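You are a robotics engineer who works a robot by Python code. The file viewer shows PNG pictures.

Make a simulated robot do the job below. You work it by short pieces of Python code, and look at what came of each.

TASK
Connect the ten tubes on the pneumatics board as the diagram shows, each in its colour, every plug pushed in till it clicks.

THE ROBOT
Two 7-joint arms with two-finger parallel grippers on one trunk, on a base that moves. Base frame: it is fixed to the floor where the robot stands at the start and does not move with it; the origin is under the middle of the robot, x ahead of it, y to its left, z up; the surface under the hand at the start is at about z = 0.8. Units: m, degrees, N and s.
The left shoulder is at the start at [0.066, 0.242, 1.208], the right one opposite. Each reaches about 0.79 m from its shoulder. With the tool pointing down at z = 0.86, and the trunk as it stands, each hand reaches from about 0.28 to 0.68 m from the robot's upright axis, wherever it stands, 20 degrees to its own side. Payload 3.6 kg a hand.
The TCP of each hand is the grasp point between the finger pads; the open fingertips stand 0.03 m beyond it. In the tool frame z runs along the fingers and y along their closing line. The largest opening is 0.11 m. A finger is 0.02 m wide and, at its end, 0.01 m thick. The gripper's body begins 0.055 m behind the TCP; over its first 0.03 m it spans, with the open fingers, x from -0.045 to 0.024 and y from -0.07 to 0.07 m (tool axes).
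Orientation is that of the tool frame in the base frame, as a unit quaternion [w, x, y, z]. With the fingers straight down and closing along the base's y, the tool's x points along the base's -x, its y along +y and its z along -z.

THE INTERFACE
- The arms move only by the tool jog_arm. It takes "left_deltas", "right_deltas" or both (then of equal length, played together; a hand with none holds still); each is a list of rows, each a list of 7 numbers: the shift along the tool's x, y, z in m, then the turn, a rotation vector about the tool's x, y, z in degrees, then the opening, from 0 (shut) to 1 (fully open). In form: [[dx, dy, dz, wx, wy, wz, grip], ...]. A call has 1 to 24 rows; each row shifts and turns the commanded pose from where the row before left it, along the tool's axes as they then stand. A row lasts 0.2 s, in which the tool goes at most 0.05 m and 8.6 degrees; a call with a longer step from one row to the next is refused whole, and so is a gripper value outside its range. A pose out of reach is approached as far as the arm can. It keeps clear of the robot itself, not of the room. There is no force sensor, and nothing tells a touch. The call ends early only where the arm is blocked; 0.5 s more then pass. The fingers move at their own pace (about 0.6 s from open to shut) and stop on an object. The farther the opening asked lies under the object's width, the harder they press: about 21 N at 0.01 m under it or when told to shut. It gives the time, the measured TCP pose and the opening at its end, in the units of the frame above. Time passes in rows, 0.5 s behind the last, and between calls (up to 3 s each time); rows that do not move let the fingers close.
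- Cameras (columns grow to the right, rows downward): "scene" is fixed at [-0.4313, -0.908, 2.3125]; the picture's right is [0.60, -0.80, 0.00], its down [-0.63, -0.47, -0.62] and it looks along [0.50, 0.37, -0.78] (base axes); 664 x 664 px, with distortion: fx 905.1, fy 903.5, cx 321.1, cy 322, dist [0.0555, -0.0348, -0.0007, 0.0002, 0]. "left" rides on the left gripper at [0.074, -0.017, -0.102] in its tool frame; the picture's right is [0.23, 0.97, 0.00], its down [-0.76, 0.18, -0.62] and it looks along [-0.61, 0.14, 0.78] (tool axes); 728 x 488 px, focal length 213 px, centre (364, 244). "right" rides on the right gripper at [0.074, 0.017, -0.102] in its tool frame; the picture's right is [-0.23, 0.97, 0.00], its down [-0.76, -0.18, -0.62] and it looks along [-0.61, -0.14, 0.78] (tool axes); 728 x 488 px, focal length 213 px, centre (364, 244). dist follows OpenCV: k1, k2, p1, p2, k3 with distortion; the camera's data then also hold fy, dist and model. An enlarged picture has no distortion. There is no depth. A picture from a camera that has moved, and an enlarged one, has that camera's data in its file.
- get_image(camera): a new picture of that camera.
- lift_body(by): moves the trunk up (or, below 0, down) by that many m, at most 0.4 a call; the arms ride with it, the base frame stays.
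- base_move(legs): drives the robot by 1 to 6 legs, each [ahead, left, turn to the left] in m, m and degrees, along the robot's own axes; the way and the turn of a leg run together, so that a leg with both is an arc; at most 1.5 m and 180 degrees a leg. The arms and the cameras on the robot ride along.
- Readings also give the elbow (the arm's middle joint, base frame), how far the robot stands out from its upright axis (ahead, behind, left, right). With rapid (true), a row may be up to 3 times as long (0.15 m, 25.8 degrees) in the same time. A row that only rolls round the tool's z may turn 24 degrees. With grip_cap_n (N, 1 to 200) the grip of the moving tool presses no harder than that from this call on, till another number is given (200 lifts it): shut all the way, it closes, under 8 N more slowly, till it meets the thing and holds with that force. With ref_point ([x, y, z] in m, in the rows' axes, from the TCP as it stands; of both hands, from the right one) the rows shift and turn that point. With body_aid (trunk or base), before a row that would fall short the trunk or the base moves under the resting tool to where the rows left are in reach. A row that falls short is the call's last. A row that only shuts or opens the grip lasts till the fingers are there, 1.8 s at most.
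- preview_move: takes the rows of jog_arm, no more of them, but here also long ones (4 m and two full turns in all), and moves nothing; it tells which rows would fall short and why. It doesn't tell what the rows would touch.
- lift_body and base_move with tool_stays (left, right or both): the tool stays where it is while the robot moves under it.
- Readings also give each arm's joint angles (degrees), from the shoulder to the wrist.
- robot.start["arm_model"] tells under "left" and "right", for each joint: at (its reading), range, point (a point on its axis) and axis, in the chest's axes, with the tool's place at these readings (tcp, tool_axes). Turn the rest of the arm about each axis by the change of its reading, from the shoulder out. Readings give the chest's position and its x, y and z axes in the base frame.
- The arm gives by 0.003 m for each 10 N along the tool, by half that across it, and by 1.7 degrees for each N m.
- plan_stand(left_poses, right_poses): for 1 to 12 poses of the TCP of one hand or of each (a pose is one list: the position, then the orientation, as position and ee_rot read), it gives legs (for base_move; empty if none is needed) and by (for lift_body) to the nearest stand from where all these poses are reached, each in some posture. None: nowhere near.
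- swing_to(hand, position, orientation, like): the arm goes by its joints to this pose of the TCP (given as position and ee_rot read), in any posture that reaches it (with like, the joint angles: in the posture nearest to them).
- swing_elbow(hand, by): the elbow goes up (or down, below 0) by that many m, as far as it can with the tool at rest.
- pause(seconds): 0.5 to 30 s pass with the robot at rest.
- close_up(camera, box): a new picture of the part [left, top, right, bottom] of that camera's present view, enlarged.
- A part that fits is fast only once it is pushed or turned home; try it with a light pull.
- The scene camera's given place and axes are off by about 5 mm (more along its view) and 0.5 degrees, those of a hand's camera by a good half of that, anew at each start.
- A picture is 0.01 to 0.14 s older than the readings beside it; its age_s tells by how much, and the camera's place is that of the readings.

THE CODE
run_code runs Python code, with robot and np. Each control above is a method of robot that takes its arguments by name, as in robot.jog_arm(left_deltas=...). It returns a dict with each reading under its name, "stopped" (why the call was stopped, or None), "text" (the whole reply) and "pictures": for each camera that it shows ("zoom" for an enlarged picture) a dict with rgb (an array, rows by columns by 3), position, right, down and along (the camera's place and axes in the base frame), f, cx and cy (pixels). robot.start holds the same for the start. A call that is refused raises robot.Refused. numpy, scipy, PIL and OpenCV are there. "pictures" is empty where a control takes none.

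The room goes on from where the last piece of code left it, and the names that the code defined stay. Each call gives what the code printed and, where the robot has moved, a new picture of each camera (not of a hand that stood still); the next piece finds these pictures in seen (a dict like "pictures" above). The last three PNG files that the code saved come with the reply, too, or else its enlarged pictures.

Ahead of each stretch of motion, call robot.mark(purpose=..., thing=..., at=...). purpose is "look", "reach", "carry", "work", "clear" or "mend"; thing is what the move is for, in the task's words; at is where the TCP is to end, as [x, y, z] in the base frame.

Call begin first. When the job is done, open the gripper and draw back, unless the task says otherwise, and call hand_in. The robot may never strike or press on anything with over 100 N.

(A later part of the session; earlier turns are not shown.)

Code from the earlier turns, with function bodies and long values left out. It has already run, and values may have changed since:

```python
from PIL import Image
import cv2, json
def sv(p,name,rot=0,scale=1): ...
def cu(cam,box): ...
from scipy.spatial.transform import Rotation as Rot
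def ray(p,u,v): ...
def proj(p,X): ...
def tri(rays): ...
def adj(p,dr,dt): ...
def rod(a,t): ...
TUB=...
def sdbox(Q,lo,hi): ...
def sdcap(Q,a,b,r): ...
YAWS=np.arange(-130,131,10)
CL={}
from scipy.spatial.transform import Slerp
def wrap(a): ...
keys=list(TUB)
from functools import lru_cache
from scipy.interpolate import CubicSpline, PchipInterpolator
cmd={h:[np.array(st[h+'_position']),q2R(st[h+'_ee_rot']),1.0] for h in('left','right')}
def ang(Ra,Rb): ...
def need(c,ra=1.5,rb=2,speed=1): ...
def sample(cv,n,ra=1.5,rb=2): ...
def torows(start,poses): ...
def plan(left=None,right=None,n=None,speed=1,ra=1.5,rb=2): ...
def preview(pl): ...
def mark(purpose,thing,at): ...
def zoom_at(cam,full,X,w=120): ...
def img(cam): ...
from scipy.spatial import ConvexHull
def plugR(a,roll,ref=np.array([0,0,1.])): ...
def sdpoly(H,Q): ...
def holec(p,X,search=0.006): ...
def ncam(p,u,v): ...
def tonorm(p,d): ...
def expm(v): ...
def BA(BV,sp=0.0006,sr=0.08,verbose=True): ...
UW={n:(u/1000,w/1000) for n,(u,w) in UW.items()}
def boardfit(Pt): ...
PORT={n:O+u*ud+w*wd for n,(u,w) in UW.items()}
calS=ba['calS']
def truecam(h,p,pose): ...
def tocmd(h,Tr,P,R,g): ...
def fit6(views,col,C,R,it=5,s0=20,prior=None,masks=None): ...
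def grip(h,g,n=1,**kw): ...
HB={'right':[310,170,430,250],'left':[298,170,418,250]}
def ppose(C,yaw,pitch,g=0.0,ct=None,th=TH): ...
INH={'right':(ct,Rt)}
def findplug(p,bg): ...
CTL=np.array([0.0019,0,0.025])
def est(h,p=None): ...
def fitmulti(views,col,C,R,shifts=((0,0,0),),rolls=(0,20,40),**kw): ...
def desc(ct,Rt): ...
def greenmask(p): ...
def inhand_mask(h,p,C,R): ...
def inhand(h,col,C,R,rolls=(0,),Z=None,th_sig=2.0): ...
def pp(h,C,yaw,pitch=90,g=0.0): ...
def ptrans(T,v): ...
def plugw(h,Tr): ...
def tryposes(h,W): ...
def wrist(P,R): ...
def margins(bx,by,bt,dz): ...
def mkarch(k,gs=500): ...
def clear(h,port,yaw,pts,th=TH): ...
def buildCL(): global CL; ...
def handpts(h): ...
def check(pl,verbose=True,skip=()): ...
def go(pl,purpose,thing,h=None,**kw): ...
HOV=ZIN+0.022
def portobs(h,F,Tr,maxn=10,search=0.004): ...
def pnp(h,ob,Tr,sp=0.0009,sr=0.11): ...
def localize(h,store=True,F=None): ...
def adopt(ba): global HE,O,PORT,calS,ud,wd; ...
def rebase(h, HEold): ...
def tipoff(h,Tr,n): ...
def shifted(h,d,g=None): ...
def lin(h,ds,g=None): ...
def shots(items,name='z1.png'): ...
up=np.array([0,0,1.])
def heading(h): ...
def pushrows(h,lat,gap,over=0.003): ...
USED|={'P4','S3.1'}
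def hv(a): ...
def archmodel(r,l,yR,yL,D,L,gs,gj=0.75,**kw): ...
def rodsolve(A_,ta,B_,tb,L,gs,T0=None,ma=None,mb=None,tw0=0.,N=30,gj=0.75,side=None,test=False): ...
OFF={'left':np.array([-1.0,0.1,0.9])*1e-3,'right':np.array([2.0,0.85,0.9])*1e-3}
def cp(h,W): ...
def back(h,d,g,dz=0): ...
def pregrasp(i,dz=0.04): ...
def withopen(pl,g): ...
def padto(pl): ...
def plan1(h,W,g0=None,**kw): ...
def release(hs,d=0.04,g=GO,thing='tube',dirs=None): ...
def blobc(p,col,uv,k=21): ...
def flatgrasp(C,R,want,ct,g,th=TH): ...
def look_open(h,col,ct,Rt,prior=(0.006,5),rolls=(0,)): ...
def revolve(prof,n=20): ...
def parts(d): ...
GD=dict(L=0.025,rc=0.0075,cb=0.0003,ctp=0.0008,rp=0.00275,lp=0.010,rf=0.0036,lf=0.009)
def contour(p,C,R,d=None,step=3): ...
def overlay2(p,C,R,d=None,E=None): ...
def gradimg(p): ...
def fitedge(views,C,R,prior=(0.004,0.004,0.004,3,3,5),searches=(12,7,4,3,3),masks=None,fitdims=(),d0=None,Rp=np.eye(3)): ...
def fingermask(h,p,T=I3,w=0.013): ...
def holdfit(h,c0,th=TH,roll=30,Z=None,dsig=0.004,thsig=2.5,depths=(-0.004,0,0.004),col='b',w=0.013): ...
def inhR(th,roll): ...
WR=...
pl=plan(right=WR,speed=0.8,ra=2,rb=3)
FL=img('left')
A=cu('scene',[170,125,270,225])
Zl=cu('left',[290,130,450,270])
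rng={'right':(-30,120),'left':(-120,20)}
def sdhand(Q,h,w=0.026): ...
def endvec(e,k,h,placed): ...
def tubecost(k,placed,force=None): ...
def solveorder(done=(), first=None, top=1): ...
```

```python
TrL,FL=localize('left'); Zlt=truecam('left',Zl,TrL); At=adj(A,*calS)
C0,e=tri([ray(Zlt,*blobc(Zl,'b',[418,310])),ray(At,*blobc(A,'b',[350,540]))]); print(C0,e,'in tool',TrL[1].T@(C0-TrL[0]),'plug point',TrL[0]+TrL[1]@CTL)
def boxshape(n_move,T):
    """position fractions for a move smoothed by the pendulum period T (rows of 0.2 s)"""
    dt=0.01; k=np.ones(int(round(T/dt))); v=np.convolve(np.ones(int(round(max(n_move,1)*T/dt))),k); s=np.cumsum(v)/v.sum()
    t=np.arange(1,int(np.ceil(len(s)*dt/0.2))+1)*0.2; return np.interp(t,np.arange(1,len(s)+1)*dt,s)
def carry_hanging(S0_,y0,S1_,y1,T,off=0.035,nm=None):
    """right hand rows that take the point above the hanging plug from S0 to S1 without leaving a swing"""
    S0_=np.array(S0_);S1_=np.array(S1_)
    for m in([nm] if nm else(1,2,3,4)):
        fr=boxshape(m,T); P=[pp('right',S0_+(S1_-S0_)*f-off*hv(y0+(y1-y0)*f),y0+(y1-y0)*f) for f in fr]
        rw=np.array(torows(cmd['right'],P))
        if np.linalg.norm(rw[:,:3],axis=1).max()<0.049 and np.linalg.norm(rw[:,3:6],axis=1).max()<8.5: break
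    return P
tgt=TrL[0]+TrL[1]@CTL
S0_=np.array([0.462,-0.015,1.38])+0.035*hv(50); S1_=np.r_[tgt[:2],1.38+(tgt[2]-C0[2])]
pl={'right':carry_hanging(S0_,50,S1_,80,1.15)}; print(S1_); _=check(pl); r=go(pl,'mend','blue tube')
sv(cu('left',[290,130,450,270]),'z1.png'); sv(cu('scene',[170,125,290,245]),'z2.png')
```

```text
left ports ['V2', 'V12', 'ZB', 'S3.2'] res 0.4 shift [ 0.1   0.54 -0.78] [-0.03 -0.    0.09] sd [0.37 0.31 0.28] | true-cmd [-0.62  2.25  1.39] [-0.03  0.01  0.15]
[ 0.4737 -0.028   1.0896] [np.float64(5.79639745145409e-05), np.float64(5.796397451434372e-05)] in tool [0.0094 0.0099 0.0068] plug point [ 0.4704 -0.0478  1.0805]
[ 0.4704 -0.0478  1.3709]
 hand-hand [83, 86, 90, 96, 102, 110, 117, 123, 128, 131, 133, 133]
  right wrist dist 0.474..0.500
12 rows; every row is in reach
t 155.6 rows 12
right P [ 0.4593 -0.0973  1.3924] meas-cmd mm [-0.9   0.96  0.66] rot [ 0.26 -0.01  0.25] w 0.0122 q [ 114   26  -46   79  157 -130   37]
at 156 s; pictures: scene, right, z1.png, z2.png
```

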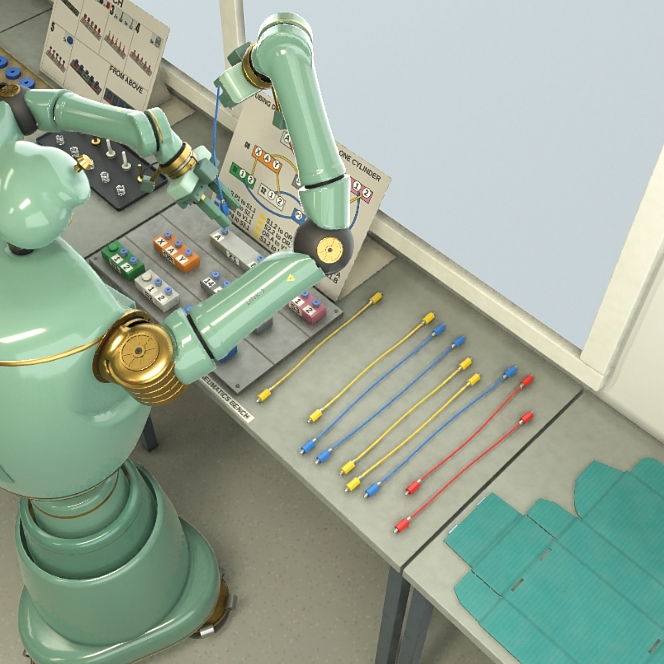

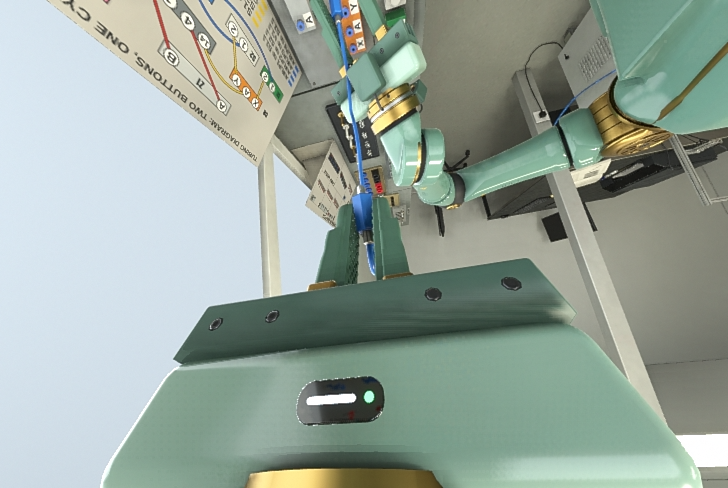

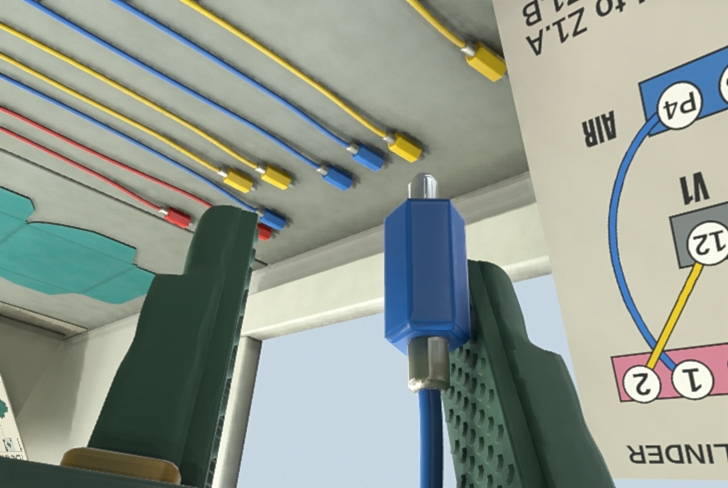

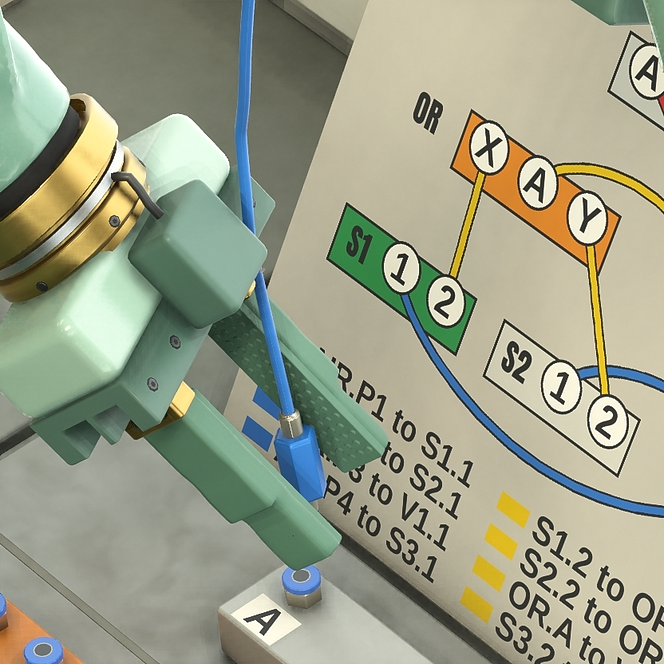

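```python
FR=img('right'); TrR=est('right',FR)
Zr=cu('right',[300,0,420,130]); Zrt=truecam('right',Zr,TrR); A=cu('scene',[170,125,290,245]); At=adj(A,*calS); Zl=cu('left',[310,150,450,260]); Zlt=truecam('left',Zl,TrL)
sv(Zr,'z1.png')
C0,e=tri([ray(Zlt,*blobc(Zl,'b',[380,250])),ray(At,*blobc(A,'b',[300,465]))]); print(C0,e,'in tool',TrL[1].T@(C0-TrL[0]))
best=None
for tilt in([0,0,-1],[0.15,0,-1],[0.1,-.15,-1],[0.1,.15,-1]):
    o=fitmulti([Zlt,At],'b',C0,plugR(tilt,0,np.array([1.,0,0])),rolls=(0,20,40),prior=(0.004,12),s0=14)
    if best is None or o[2]['inl']*o[2]['n']>best[2]['inl']*best[2]['n']: best=o
Ch,Rh,inf=best
Ch,Rh,inf=fitedge([Zlt,At],Ch,Rh,prior=(.003,.003,.003,5,5,10),searches=(7,4,3)); print(Ch,Rh[:,2],inf['inl'],desc(TrL[1].T@(Ch-TrL[0]),TrL[1].T@Rh))
Image.fromarray(np.hstack([overlay2(Zlt,Ch,Rh),overlay2(At,Ch,Rh)[150:638]])).save('z2.png')
```

```text
[ 0.4758 -0.0307  1.0815] [np.float64(8.358654057265902e-05), np.float64(8.358654057249475e-05)] in tool [0.0122 0.0109 0.0151]
[ 0.4755 -0.0301  1.0826] [-0.0419 -0.1967 -0.9796] 0.6708860759493671 c [11.95 10.87 13.85] theta 30.2 side -6.1 roll 11.1
at 156 s; pictures: z1.png, z2.png
```

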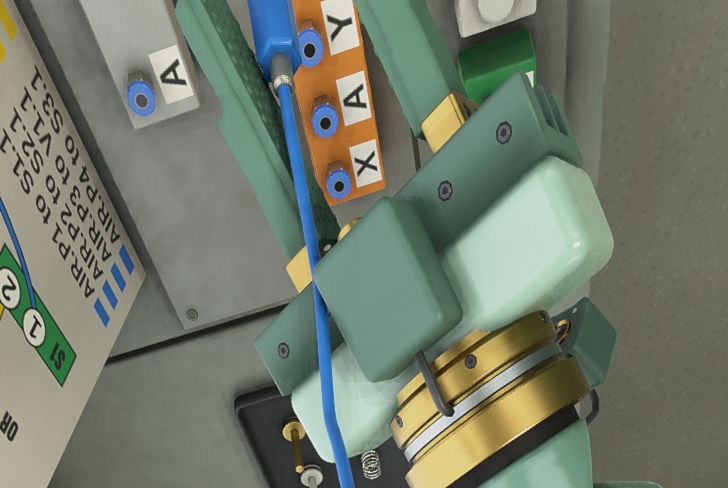

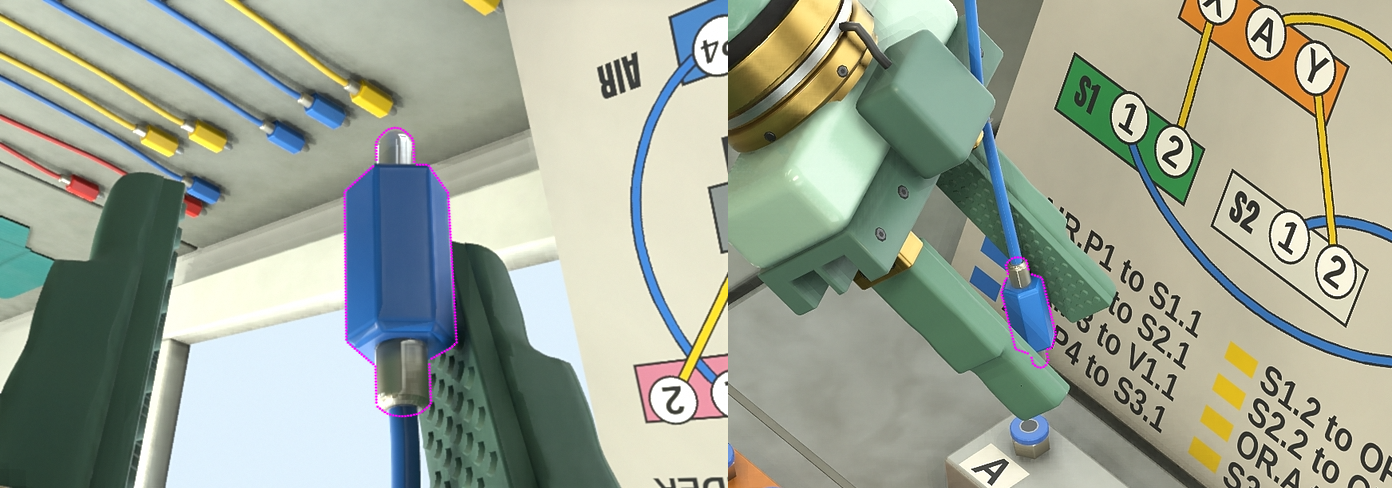

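```python
def ctfor(th,a0=0.009,n0=0.003):
    t=np.radians(th); return np.array([0.01,0,0.03])-a0*np.array([np.sin(t),0,np.cos(t)])-n0*np.array([np.cos(t),0,-np.sin(t)])
G,hd=flatgrasp(Ch,Rh,-75,ctfor(42),0.36,42); print(hd,G[1][:,2])
tg=tocmd('left',TrL,*G); mid=Slerp([0,1],Rot.from_matrix([cmd['left'][1],tg[1]]))(0.35).as_matrix()
pl=plan(left=[(tg[0]+tg[1]@ctfor(42)-mid@ctfor(42),mid,0.36),tg],speed=0.7); _=check(pl); r=go(pl,'mend','blue tube, hanging plug')
ct,Rt,im=look_open('left','b',ctfor(42),G[1].T@Rh,rolls=(0,15,-15)); Image.fromarray(im).save('z1.png')
sv(cu('scene',[170,125,290,245]),'z2.png')
```

```text
-89.50946675467327 [-0.0197 -0.8022 -0.5967]
 hand-hand [142, 164, 178, 192, 202, 205]
  left wrist dist 0.397..0.427
6 rows; every row is in reach
t 157.5 rows 6
left P [ 0.4759 -0.0121  1.1   ] meas-cmd mm [-0.85  1.06  2.3 ] rot [-0.33 -0.08  0.24] w 0.0389 q [ 83  32 -70 101 123 -66  -9]
left c [-6.85  1.01 45.88] theta 41.1 side 5.2 roll 37.7 med 0.12 inl 0.93 n 150 sd [0.19 0.05 0.38] [0.1 1.7 0.4]
at 160 s; pictures: scene, left, z1.png, z2.png
```

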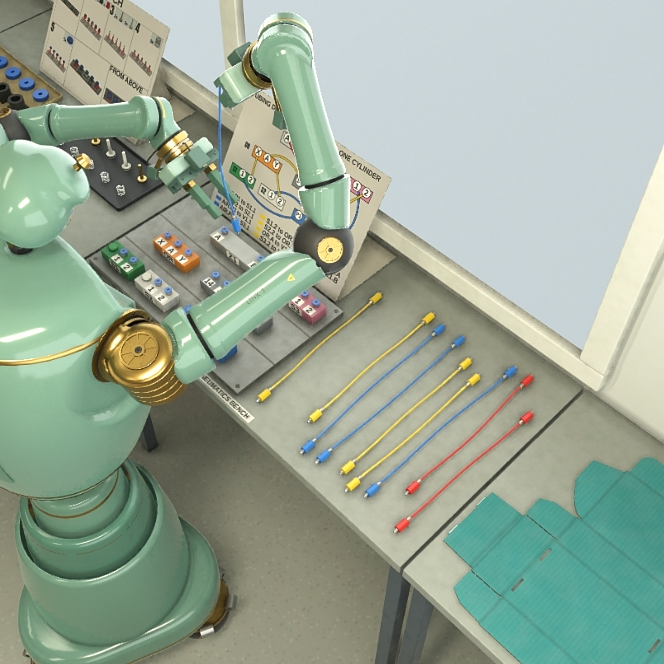

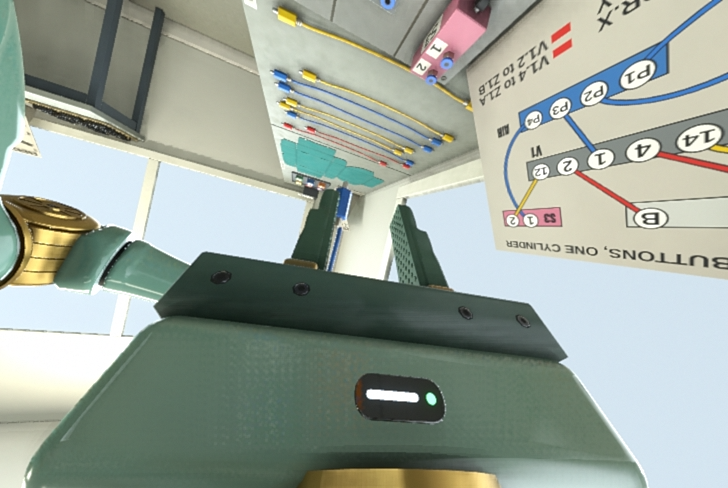

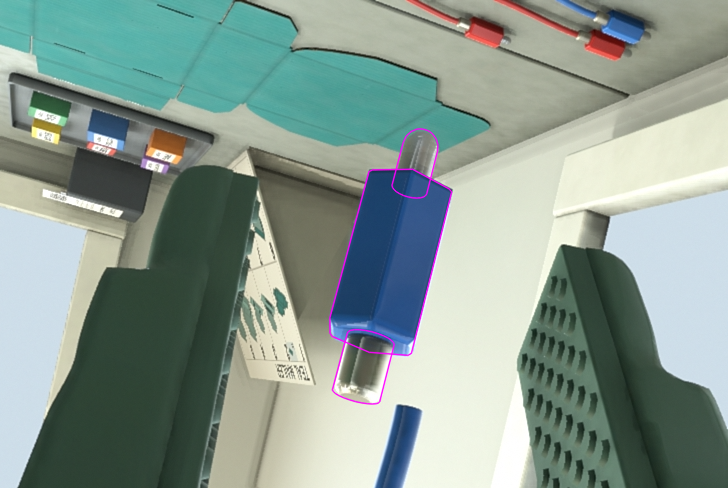

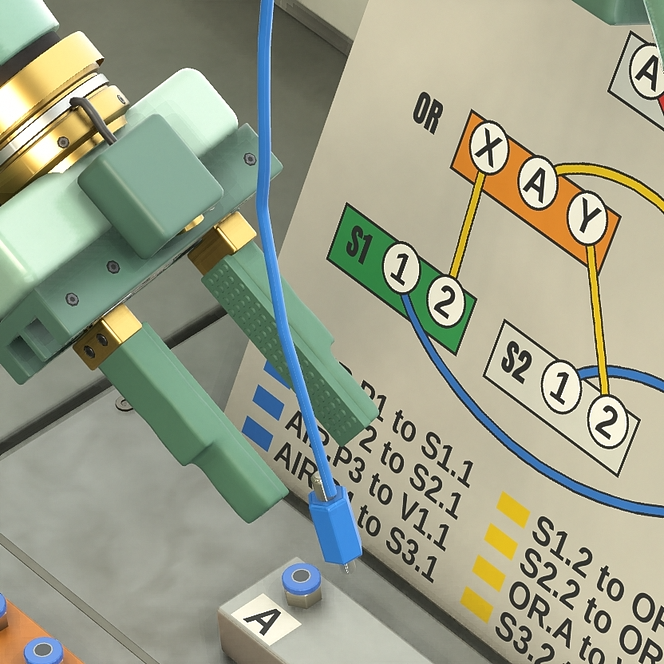

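```python
last=robot.pause(seconds=25)
def track_blob(h,col,box,n=8,uv=(364,244),k=31):
    return np.array([blobc(cu(h,box),col,uv,k) for i in range(n)])
print(track_blob('left','b',[295,150,435,255],n=5).T)
Zl=cu('left',[295,150,435,255]); Zlt=truecam('left',Zl,est('left')); TrL=est('left'); A=cu('scene',[190,165,280,255]); At=adj(A,*calS)
sv(Zl,'z1.png'); sv(A,'z2.png')
```

```text
[[354.2151 354.2027 354.2637 354.477  354.4843]
 [252.5019 252.4782 252.4129 251.8936 251.8444]]
at 187 s; pictures: scene, z1.png, z2.png
```

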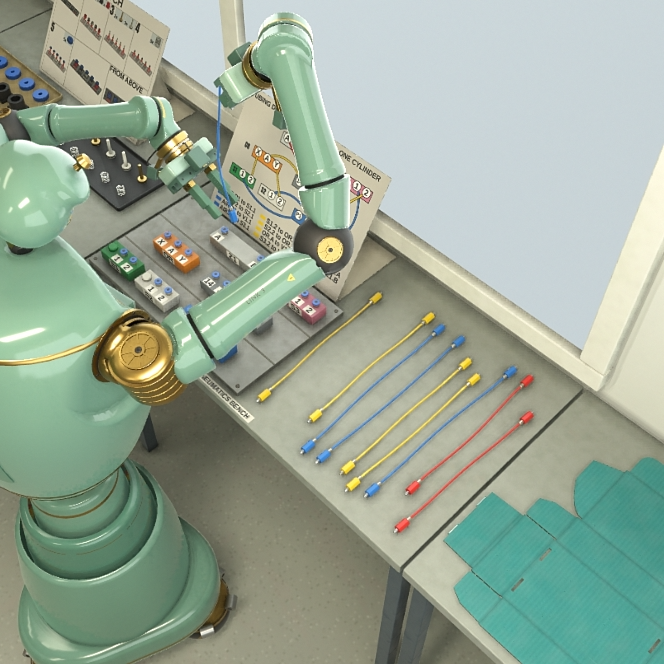

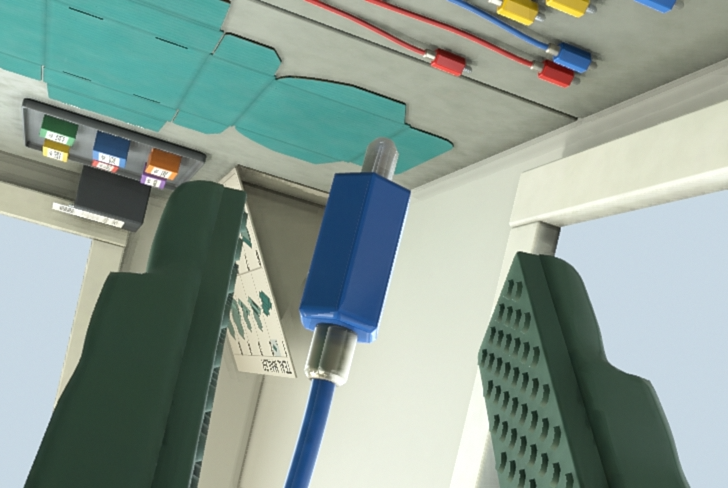

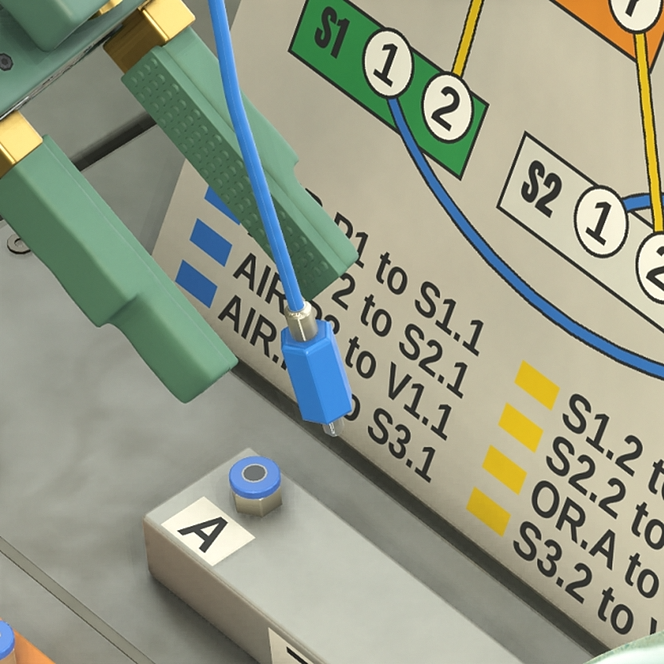

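```python
C0,e=tri([ray(Zlt,*blobc(Zl,'b',[354,252])),ray(At,*blobc(A,'b',[318,378]))]); print(C0,e)
Ch,Rh,inf=fitmulti([Zlt,At],'b',C0,TrL[1]@Rt,rolls=(0,15,-15),prior=(0.004,8),s0=14); print(desc(TrL[1].T@(Ch-TrL[0]),TrL[1].T@Rh),inf['inl'])
c_,R_,inf=fitedge([Zlt,At],Ch,Rh,prior=(.003,.003,.003,5,5,10),searches=(7,4,3,3),fitdims=('L','rc','lp','lf','rf','rp','ctp')); print(desc(TrL[1].T@(c_-TrL[0]),TrL[1].T@R_),inf['inl'],{k:round(v*1e3,2) for k,v in inf['d'].items()},(inf['sd'][6:]*1e3).round(2))
Image.fromarray(np.hstack([overlay2(Zlt,c_,R_,inf['d'])[100:420,250:470],overlay2(At,c_,R_,inf['d'])[220:540,210:430]])).resize((1320,960),Image.LANCZOS).save('z2.png')
G,hd=flatgrasp(Ch,Rh,-90,ctfor(42),0.3,42); print(hd,G[1][:,2])
pl=plan(left=[tocmd('left',TrL,*G)],speed=0.5); r=go(pl,'mend','blue tube, hanging plug')
ct,Rt,im=look_open('left','b',ctfor(42),G[1].T@Rh); Image.fromarray(im).save('z1.png')
```

```text
[ 0.474  -0.0525  1.0766] [np.float64(7.746073043394932e-05), np.float64(7.74607304338705e-05)]
c [-4.82 -1.19 44.7 ] theta 43.2 side 4.8 roll 37.7 0.8349514563106796
c [-5.14 -1.19 44.87] theta 43.5 side 5.2 roll 38.0 0.7411003236245954 {'L': np.float64(25.29), 'rc': np.float64(7.41), 'cb': 0.3, 'ctp': np.float64(1.26), 'rp': np.float64(2.7), 'lp': np.float64(9.28), 'rf': np.float64(2.87), 'lf': np.float64(8.2)} [0.14 0.03 0.12 0.16 0.05 0.07 0.21]
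-81.02166045998787 [ 0.1306 -0.782  -0.6095]
4 rows; every row is in reach
t 188.7 rows 4
left P [ 0.4724 -0.0337  1.094 ] meas-cmd mm [ 0.72 -0.52  2.22] rot [-0.39  0.11  0.09] w 0.0338 q [ 85  31 -74 108 105 -58   6]
left c [-0.3   1.35 31.07] theta 45.0 side -0.5 roll 27.6 med 0.20 inl 0.83 n 173 sd [0.23 0.08 0.48] [0.2 1.3 0.6]
at 189 s; pictures: scene, left, z2.png, z1.png
```

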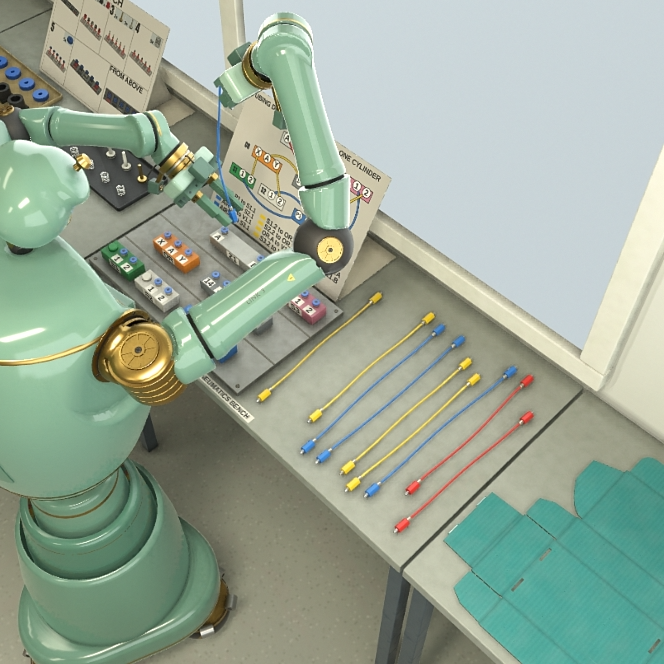

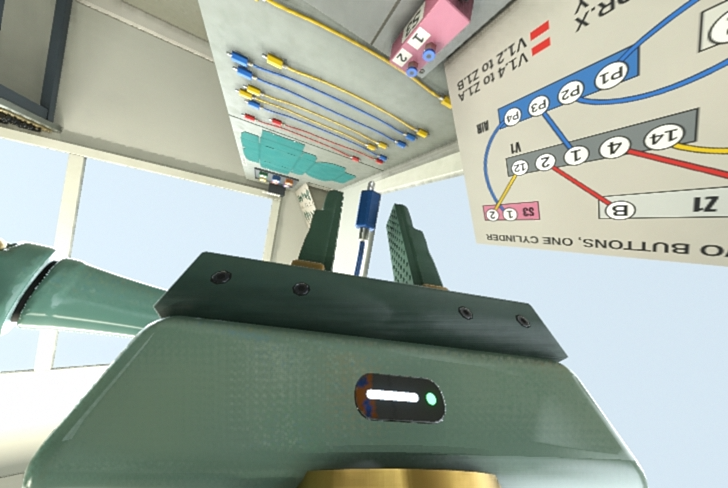

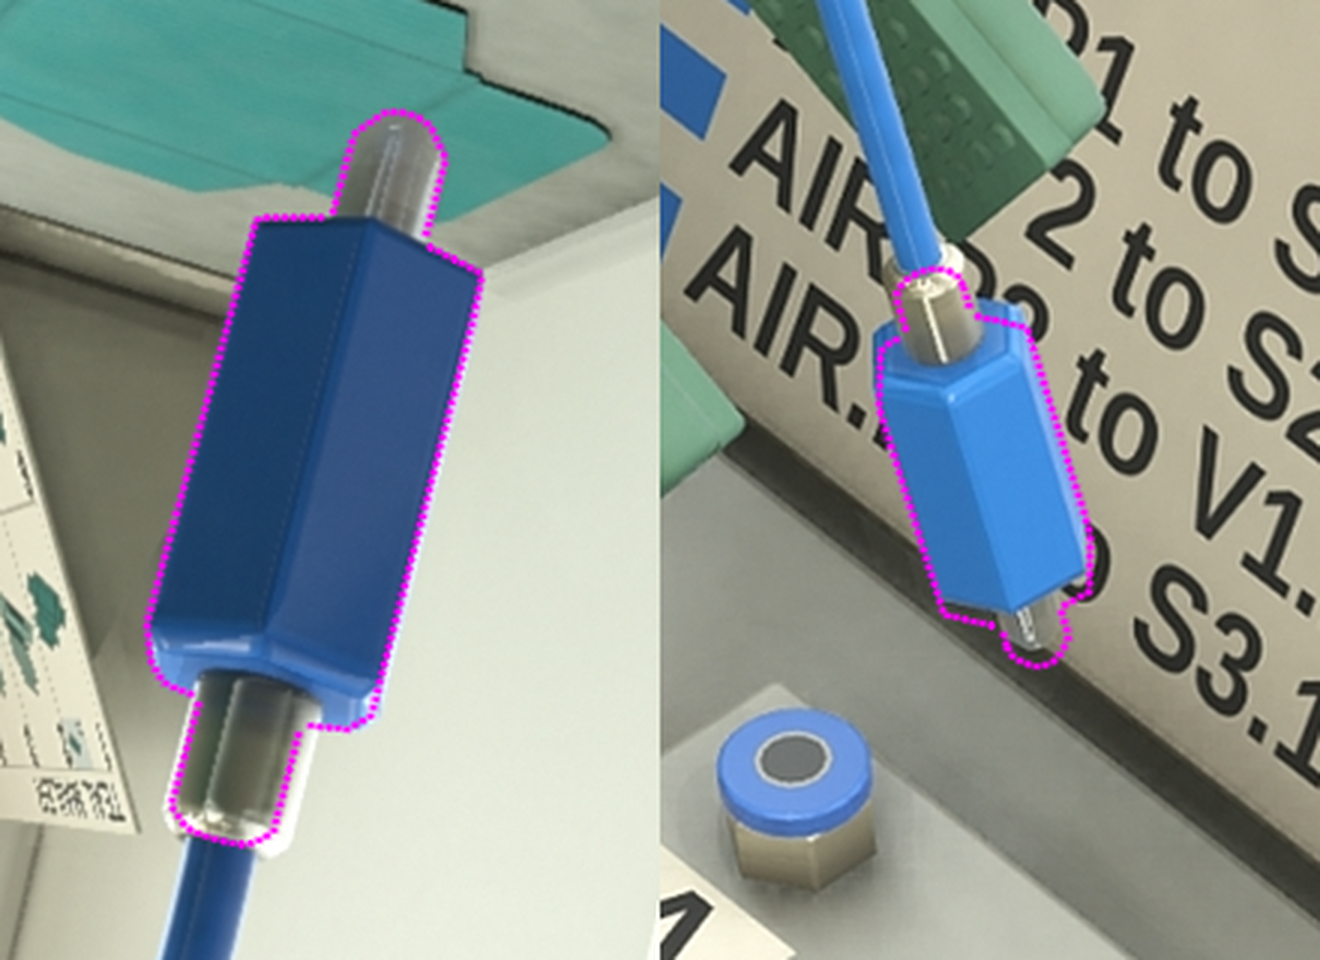

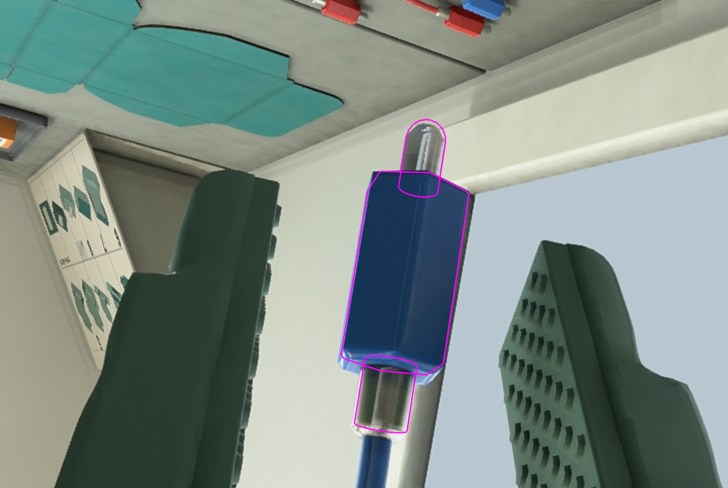

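```python
mark('mend','blue tube, hanging plug',cmd['left'][0]); r=grip('left',0.0)
GD.update(L=0.025,rc=0.00745,ctp=0.0011,lp=0.0098,lf=0.009,rp=0.00272,rf=0.0036)
ctl,Rtl,im=holdfit('left',ctfor(42),th=42,thsig=1.5)
TrL=est('left'); A=cu('scene',[190,165,280,255]); At=adj(A,*calS)
Image.fromarray(np.hstack([im,overlay2(At,TrL[0]+TrL[1]@ctl,TrL[1]@Rtl)[100:588]])).save('z1.png')
```

```text
t 189.3 rows 1
left P [ 0.4721 -0.034   1.0937] meas-cmd mm [ 0.42 -0.82  1.92] rot [-0.43  0.14  0.16] w 0.012 q [ 85  31 -74 108 105 -58   6]
left c [ 1.12  0.05 26.46] theta 40.0 side 1.1 roll 32.6 inl 0.55 med 0.38 n 110 sd [0.41 0.06 0.13] [0.4 0.4 1.2]
at 189 s; pictures: scene, left, z1.png
```

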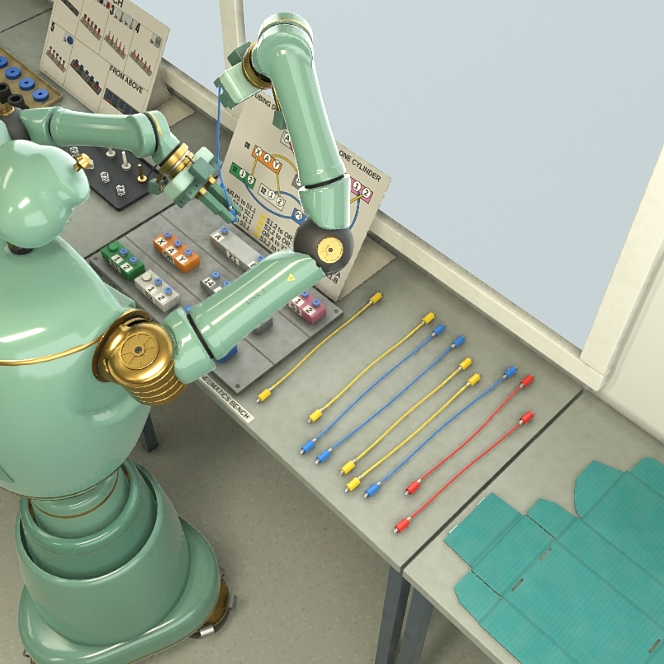

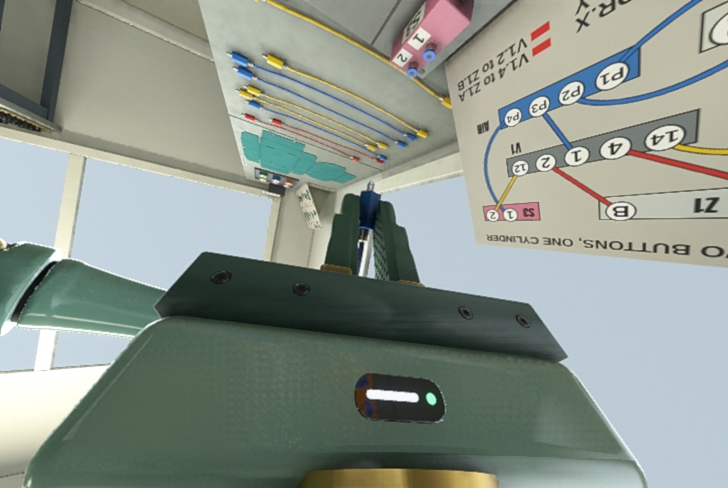

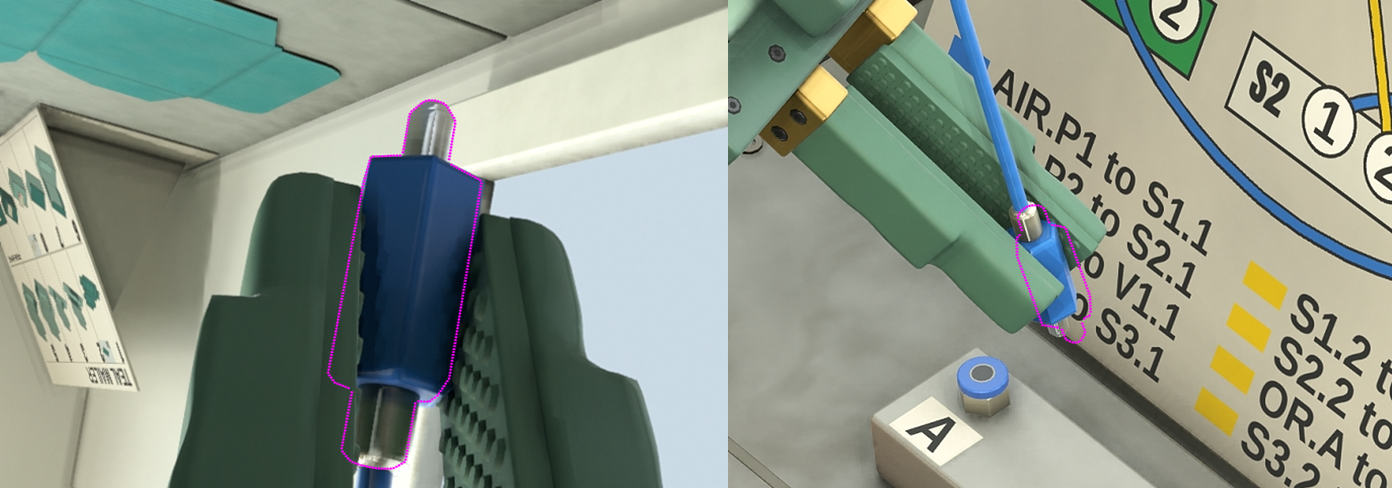

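```python
INH['left']=(np.array([0.002,0,0.0255]),inhR(42.5,30))
OFF['left']=np.array([-0.5,0.5,1.2])*1e-3
def sync(WL,WR,ts=None,speed=0.85,ra=2,rb=3,n=None):
    """both hands through matching waypoints on one clock"""
    Ws={'left':[tuple(cmd['left'])]+list(WL),'right':[tuple(cmd['right'])]+list(WR)}
    seg=[max(max(np.linalg.norm(W[i+1][0]-W[i][0])/0.045,ang(W[i][1],W[i+1][1])/7.8) for W in Ws.values()) for i in range(len(WL))]
    t=np.r_[0,np.cumsum(np.maximum(seg,0.05))]; T=np.linspace(0,t[-1],400); cv={}; d=np.zeros(399)+1e-7
    for h,W in Ws.items():
        Pp=PchipInterpolator(t,np.array([w[0] for w in W]))(T); Q=[Rot.from_matrix(w[1]).as_quat() for w in W]
        for i in range(1,len(Q)):
            if Q[i]@Q[i-1]<0: Q[i]=-Q[i]
        Qs=Rot.from_quat(PchipInterpolator(t,np.array(Q))(T)); cv[h]=(Pp,Qs,np.interp(T,t,[w[2] for w in W]))
        d=np.maximum(d,np.maximum(np.linalg.norm(np.diff(Pp,axis=0),axis=1)/0.046,np.degrees((Qs[:-1].inv()*Qs[1:]).magnitude())/8.0))
    c=np.r_[0,np.cumsum(d)]; n=max(n or 1,need(c[-1],ra,rb,speed))
    return {h:sample((*v,c),n,ra,rb) for h,v in cv.items()}
def tubeinfo(pl):
    out=[]
    for l,r_ in zip(pl['left'],pl['right']):
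        a=l[0]+l[1]@INH['left'][0]; b=r_[0]+r_[1]@INH['right'][0]; d=b-a; hd=np.degrees(np.arctan2(d[1],d[0]))
        hl=np.degrees(np.arctan2(l[1][1,2],l[1][0,2])); hr=np.degrees(np.arctan2(r_[1][1,2],r_[1][0,2]))
        out.append('%d/%d/%d/%d'%(np.linalg.norm(d[:2])*1e3,d[2]*1e3,wrap(hd-hl),wrap(hd+180-hr)))
    print(' span/dz/devL/devR',' '.join(out))
WL=[pp('left',[0.445,-0.045,1.05],-62),pp('left',[0.39,-0.075,0.97],-35),pp('left',PORT['P4']+HOV*up,-22)]
WR=[pp('right',[0.515,-0.15,1.25],95),pp('right',[0.555,-0.17,1.03],105),pp('right',PORT['S3.1']+HOV*up,108)]
pl=sync(WL,WR); _=check(pl); tubeinfo(pl); _=preview(pl)
```

```text
hand-hand [183, 180, 182, 182, 176, 170, 170, 173, 178, 174, 170, 168, 168, 169, 170, 171]
  left wrist dist 0.319..0.398
  right wrist dist 0.498..0.552
 span/dz/devL/devR 38/290/-20/-1 55/272/-4/14 82/249/2/22 107/224/4/25 127/198/4/28 142/171/5/31 155/146/5/34 166/122/5/37 176/99/5/40 184/77/5/43 189/55/4/45 193/37/3/47 196/21/4/50 198/9/4/52 199/2/5/54 199/0/5/55
16 rows; left hand would fall short: row 14, 15, 16 (row 14: the arm would meet the robot's body; short by 0.005 m and 1.0 degrees; the last pose is in reach with the trunk moved by 0.05 m; with body_aid the robot looks for a place from which the rows are in reach)
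at 189 s; pictures: scene
```

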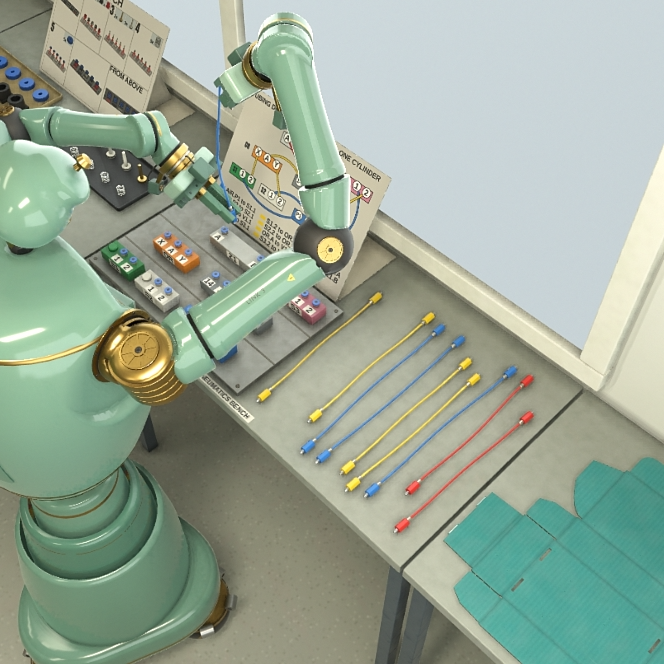

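```python
WL=[pp('left',[0.445,-0.045,1.05],-66),pp('left',[0.39,-0.075,0.97],-48),pp('left',PORT['P4']+HOV*up,-40)]
pl=sync(WL,WR); _=check(pl); tubeinfo(pl)
def extend(pl,ds):
    return {h:p+[(p[-1][0]+(d(p[-1]) if callable(d) else d),p[-1][1],p[-1][2]) for d in ds] for h,p in pl.items()}
def hd_of(W): z=W[1][:,2].copy(); z[2]=0; return z/np.linalg.norm(z)
rr=preview(extend(pl,[-0.03*up,lambda W:-0.05*hd_of(W)]))
if 'every row' in rr['text']:
    r=go(pl,'carry','blue tube to AIR.P4 and S3.1')
    TrR,FR=localize('right'); TrL,FL=localize('left')
    sv(cu('scene',[160,190,370,400]),'z1.png')
```

```text
hand-hand [183, 180, 183, 182, 175, 170, 169, 172, 177, 174, 171, 170, 170, 171, 172, 173]
  left wrist dist 0.320..0.399
  right wrist dist 0.498..0.552
 span/dz/devL/devR 38/290/-20/-1 56/272/-3/14 82/249/4/22 107/224/7/25 127/198/8/28 141/171/11/31 154/146/12/34 166/122/14/37 176/99/16/40 184/77/17/43 189/55/17/45 193/37/18/47 196/21/20/50 198/9/21/52 199/2/22/54 199/0/23/55
18 rows; left hand would fall short: row 18 (row 18: the arm would meet the robot's body; short by 0.042 m and 0.0 degrees; the last pose is in reach with the trunk moved by 0.1 m; with body_aid the robot looks for a place from which the rows are in reach)
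at 189 s; pictures: scene
```

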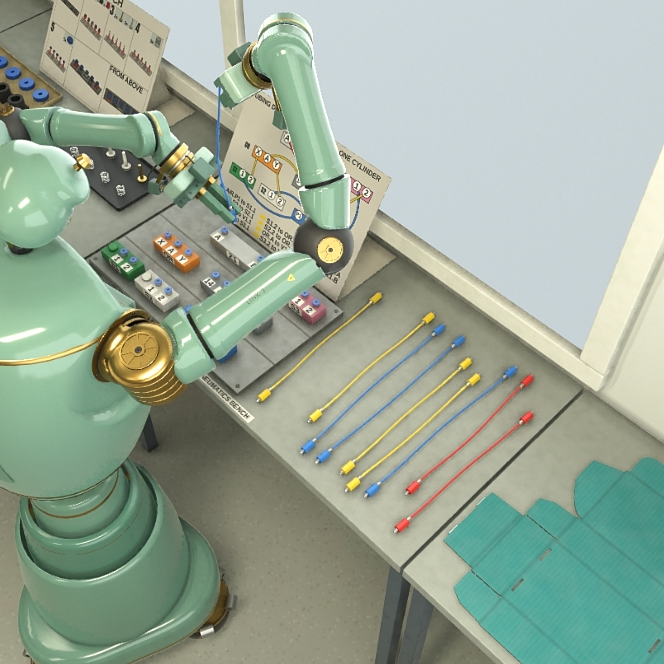

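```python
WL=[pp('left',[0.445,-0.045,1.05],-70),pp('left',[0.39,-0.075,0.97],-60),pp('left',PORT['P4']+HOV*up,-55)]
pl=sync(WL,WR); tubeinfo(pl)
rr=preview(extend(pl,[-0.03*up,lambda W:-0.04*hd_of(W)-0.01*up]))
if 'every row' in rr['text']:
    r=go(pl,'carry','blue tube to AIR.P4 and S3.1')
    TrR,FR=localize('right'); TrL,FL=localize('left')
    sv(cu('scene',[160,190,370,400]),'z1.png')
```

```text
span/dz/devL/devR 38/290/-20/-1 56/272/-2/14 83/249/5/22 107/224/9/25 127/198/13/28 141/171/16/31 154/146/20/34 166/122/23/37 176/99/26/40 184/77/28/43 189/55/29/45 193/37/31/47 196/21/34/50 198/9/36/52 199/2/37/54 199/0/38/55
18 rows; every row is in reach
16 rows; every row is in reach
t 193.1 rows 16
left P [ 0.3503 -0.0912  0.9057] meas-cmd mm [-1.26  0.13  0.76] rot [-0.13  0.21 -0.32] w 0.012 q [ 68  16 -97 120  45 -78  80]
right P [ 0.5584 -0.1757  0.9058] meas-cmd mm [ 1.87  0.33 -0.99] rot [-0.06  0.13  0.41] w 0.0122 q [  55   15  -19   57  114 -134  -42]
right ports ['S3.2', 'V12', 'V2', 'V1', 'P3', 'P4'] res 1.0 shift [0.33 0.41 0.2 ] [-0.07 -0.07 -0.21] sd [0.11 0.28 0.24] | true-cmd [ 2.24  1.37 -0.84] [-0.16  0.02  0.2 ]
left ports ['P2', 'P1', 'P3', 'P4', 'V1', 'V2', 'ZB', 'V4', 'V14'] res 0.7 shift [ 1.29 -0.17 -0.84] [-0.05 -0.01  0.05] sd [0.08 0.06 0.08] | true-cmd [-0.03 -1.35  0.24] [-0.19  0.21 -0.24]
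at 193 s; pictures: scene, right, left, z1.png
```

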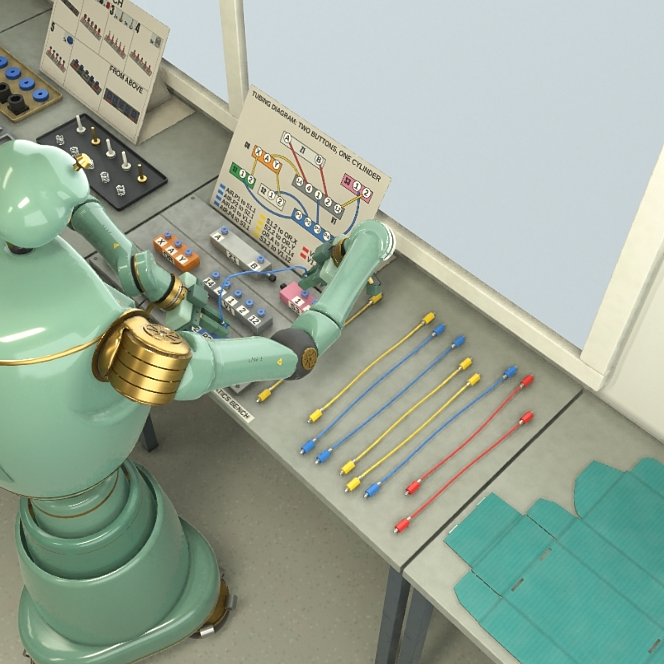

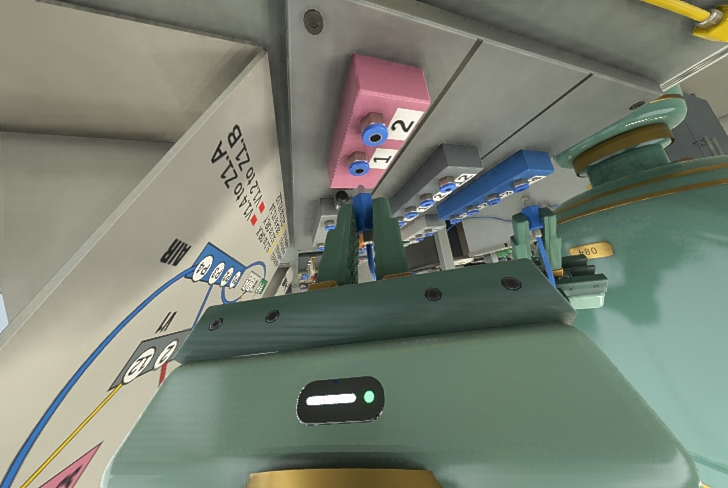

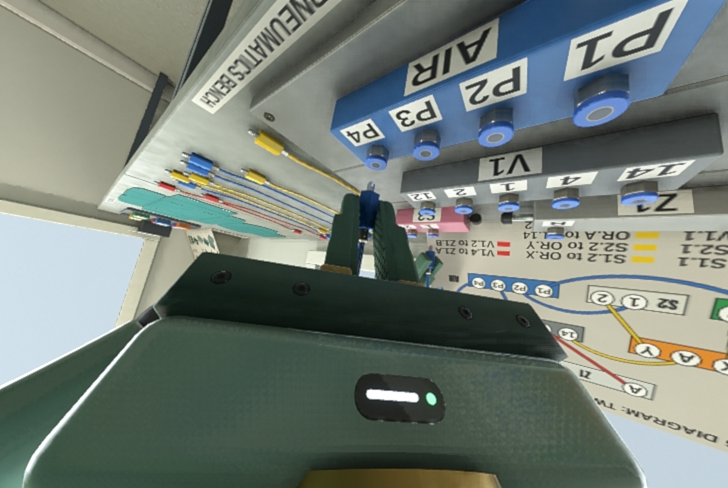

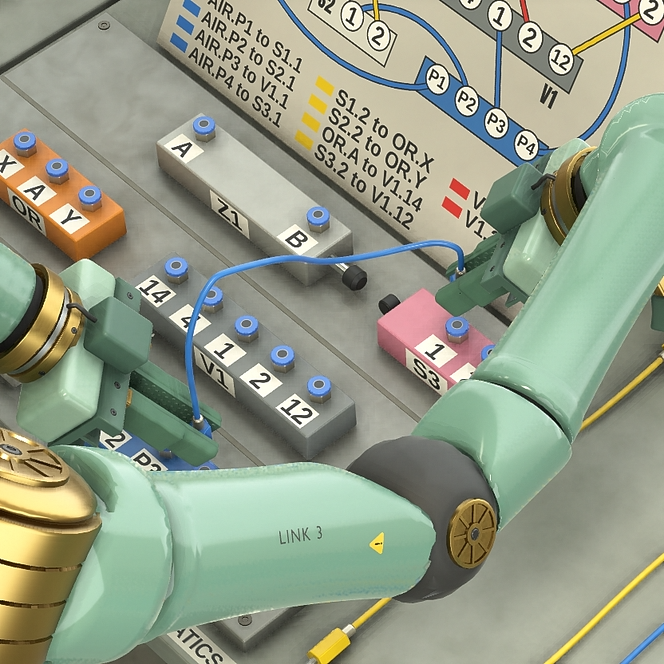

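```python
import itertools
def boxhull(p,T,lo,hi):
    X=np.array(list(itertools.product(*zip(lo,hi))))@T[1].T+T[0]
    if ((X-p['position'])@p['along']).min()<0.005: return None
    U=proj(p,X); return U[ConvexHull(U).vertices]
def othermask(p,T,w,extra=()):
    Hs=[boxhull(p,T,[-.0105,s*(w/2-.0005),-.055],[.0105,s*(w/2+.011),.0305]) for s in(1,-1)]+list(extra)
    Hs=[H for H in Hs if H is not None]
    return lambda Q,N:np.all([sdpoly(H,Q)>2.5 for H in Hs],axis=0)
def oth(h): return 'left' if h=='right' else 'right'
def scene_local(X,FS=None):
    """scene zoom round X, its pose trimmed on the port rings in it"""
    z=zoom_at('scene',adj(FS0,*calS),X,110); zt=adj(z,*calS); d=[]
    for n,Pn in PORT.items():
        if n in USED: continue
        o=holec(zt,Pn,0.003)
        if o is not None and 3.6<o[1]<4.0 and o[2]<0.12: d.append(o[0]-proj(zt,Pn))
    if d: d=np.median(d,0); zt['cx']=zt['cx']+d[0]; zt['cy']=zt['cy']+d[1]
    return zt,d
FS0=img('scene')
def multifit(h,TR,F,use=('own','other','scene'),thsig=3.,dsig=0.003,update=True,sr=(12,7,4,3,3)):
    T=TR[h]; C_,R_=plugw(h,T); w=last[h+'_width']+0.001; views=[];masks=[]
    for u in use:
        if u=='own': p=truecam(h,cu(h,HB[h]),T); m=fingermask(h,p,T,w)
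        elif u=='other':
            g=oth(h); Ft=truecam(g,F[g],TR[g]); p=truecam(g,zoom_at(g,Ft,C_,110),TR[g]); wg=last[g+'_width']+0.001
            ex=[boxhull(p,TR[g],[-.0105,s*(wg/2),-.055],[.0105,s*(wg/2+.015),.0305]) for s in(1,-1)]+[boxhull(p,TR[g],[-.022,-.056,-.08],[.022,.056,-.055])]
            m=othermask(p,T,w,ex)
        else: p,d=scene_local(C_); m=othermask(p,T,w)
        views.append(p); masks.append(m)
    a=R_[:,2]; y=T[1][:,1]; n=np.cross(y,a); n/=np.linalg.norm(n); best=None
    for dn in(-0.0015,0.0015):
        o=fitedge(views,C_+n*dn,R_,prior=(dsig,0.0004,0.003,thsig/2,thsig/2,2),masks=masks,searches=sr,Rp=np.array([n,y,a]).T)
        if best is None or o[2]['inl']>best[2]['inl']: best=o
    c,R,inf=best; ct,Rt=T[1].T@(c-T[0]),T[1].T@R
    print(h,desc(ct,Rt),'was',desc(*INH[h]),'inl %.2f n %d'%(inf['inl'],inf['n']))
    if update: INH[h]=(ct,Rt)
    ims=[]
    for u,p in zip(use,views):
        im=overlay2(p,c,R); uv=proj(p,c+0.004*R[:,2]); s=np.linalg.norm(p['f']*0.034/((c-p['position'])@p['along']))
        M=np.array([[240/s,0,200-uv[0]*240/s],[0,240/s,240-uv[1]*240/s]]); im=cv2.warpAffine(im,M,(400,480),flags=cv2.INTER_CUBIC)
        ims.append(im if u=='scene' else im[::-1,::-1])
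    while len(ims)<3: ims.append(np.zeros_like(ims[0]))
    return np.hstack(ims)
TR={'left':TrL,'right':TrR}; F={'left':FL,'right':FR}
ims=[multifit(h,TR,F,update=False) for h in('left','right')]
Image.fromarray(np.vstack(ims)).save('z1.png')
```

```text
left c [ 2.41 -0.12 23.72] theta 39.3 side 0.8 roll 30.9 was c [ 2.   0.  25.5] theta 42.5 side 0.0 roll 30.0 inl 0.75 n 197
right c [ 3.74  0.2  22.66] theta 35.7 side -0.6 roll 29.8 was c [ 2.  0. 26.] theta 40.0 side 0.0 roll 30.0 inl 0.74 n 160
at 193 s; pictures: z1.png
```

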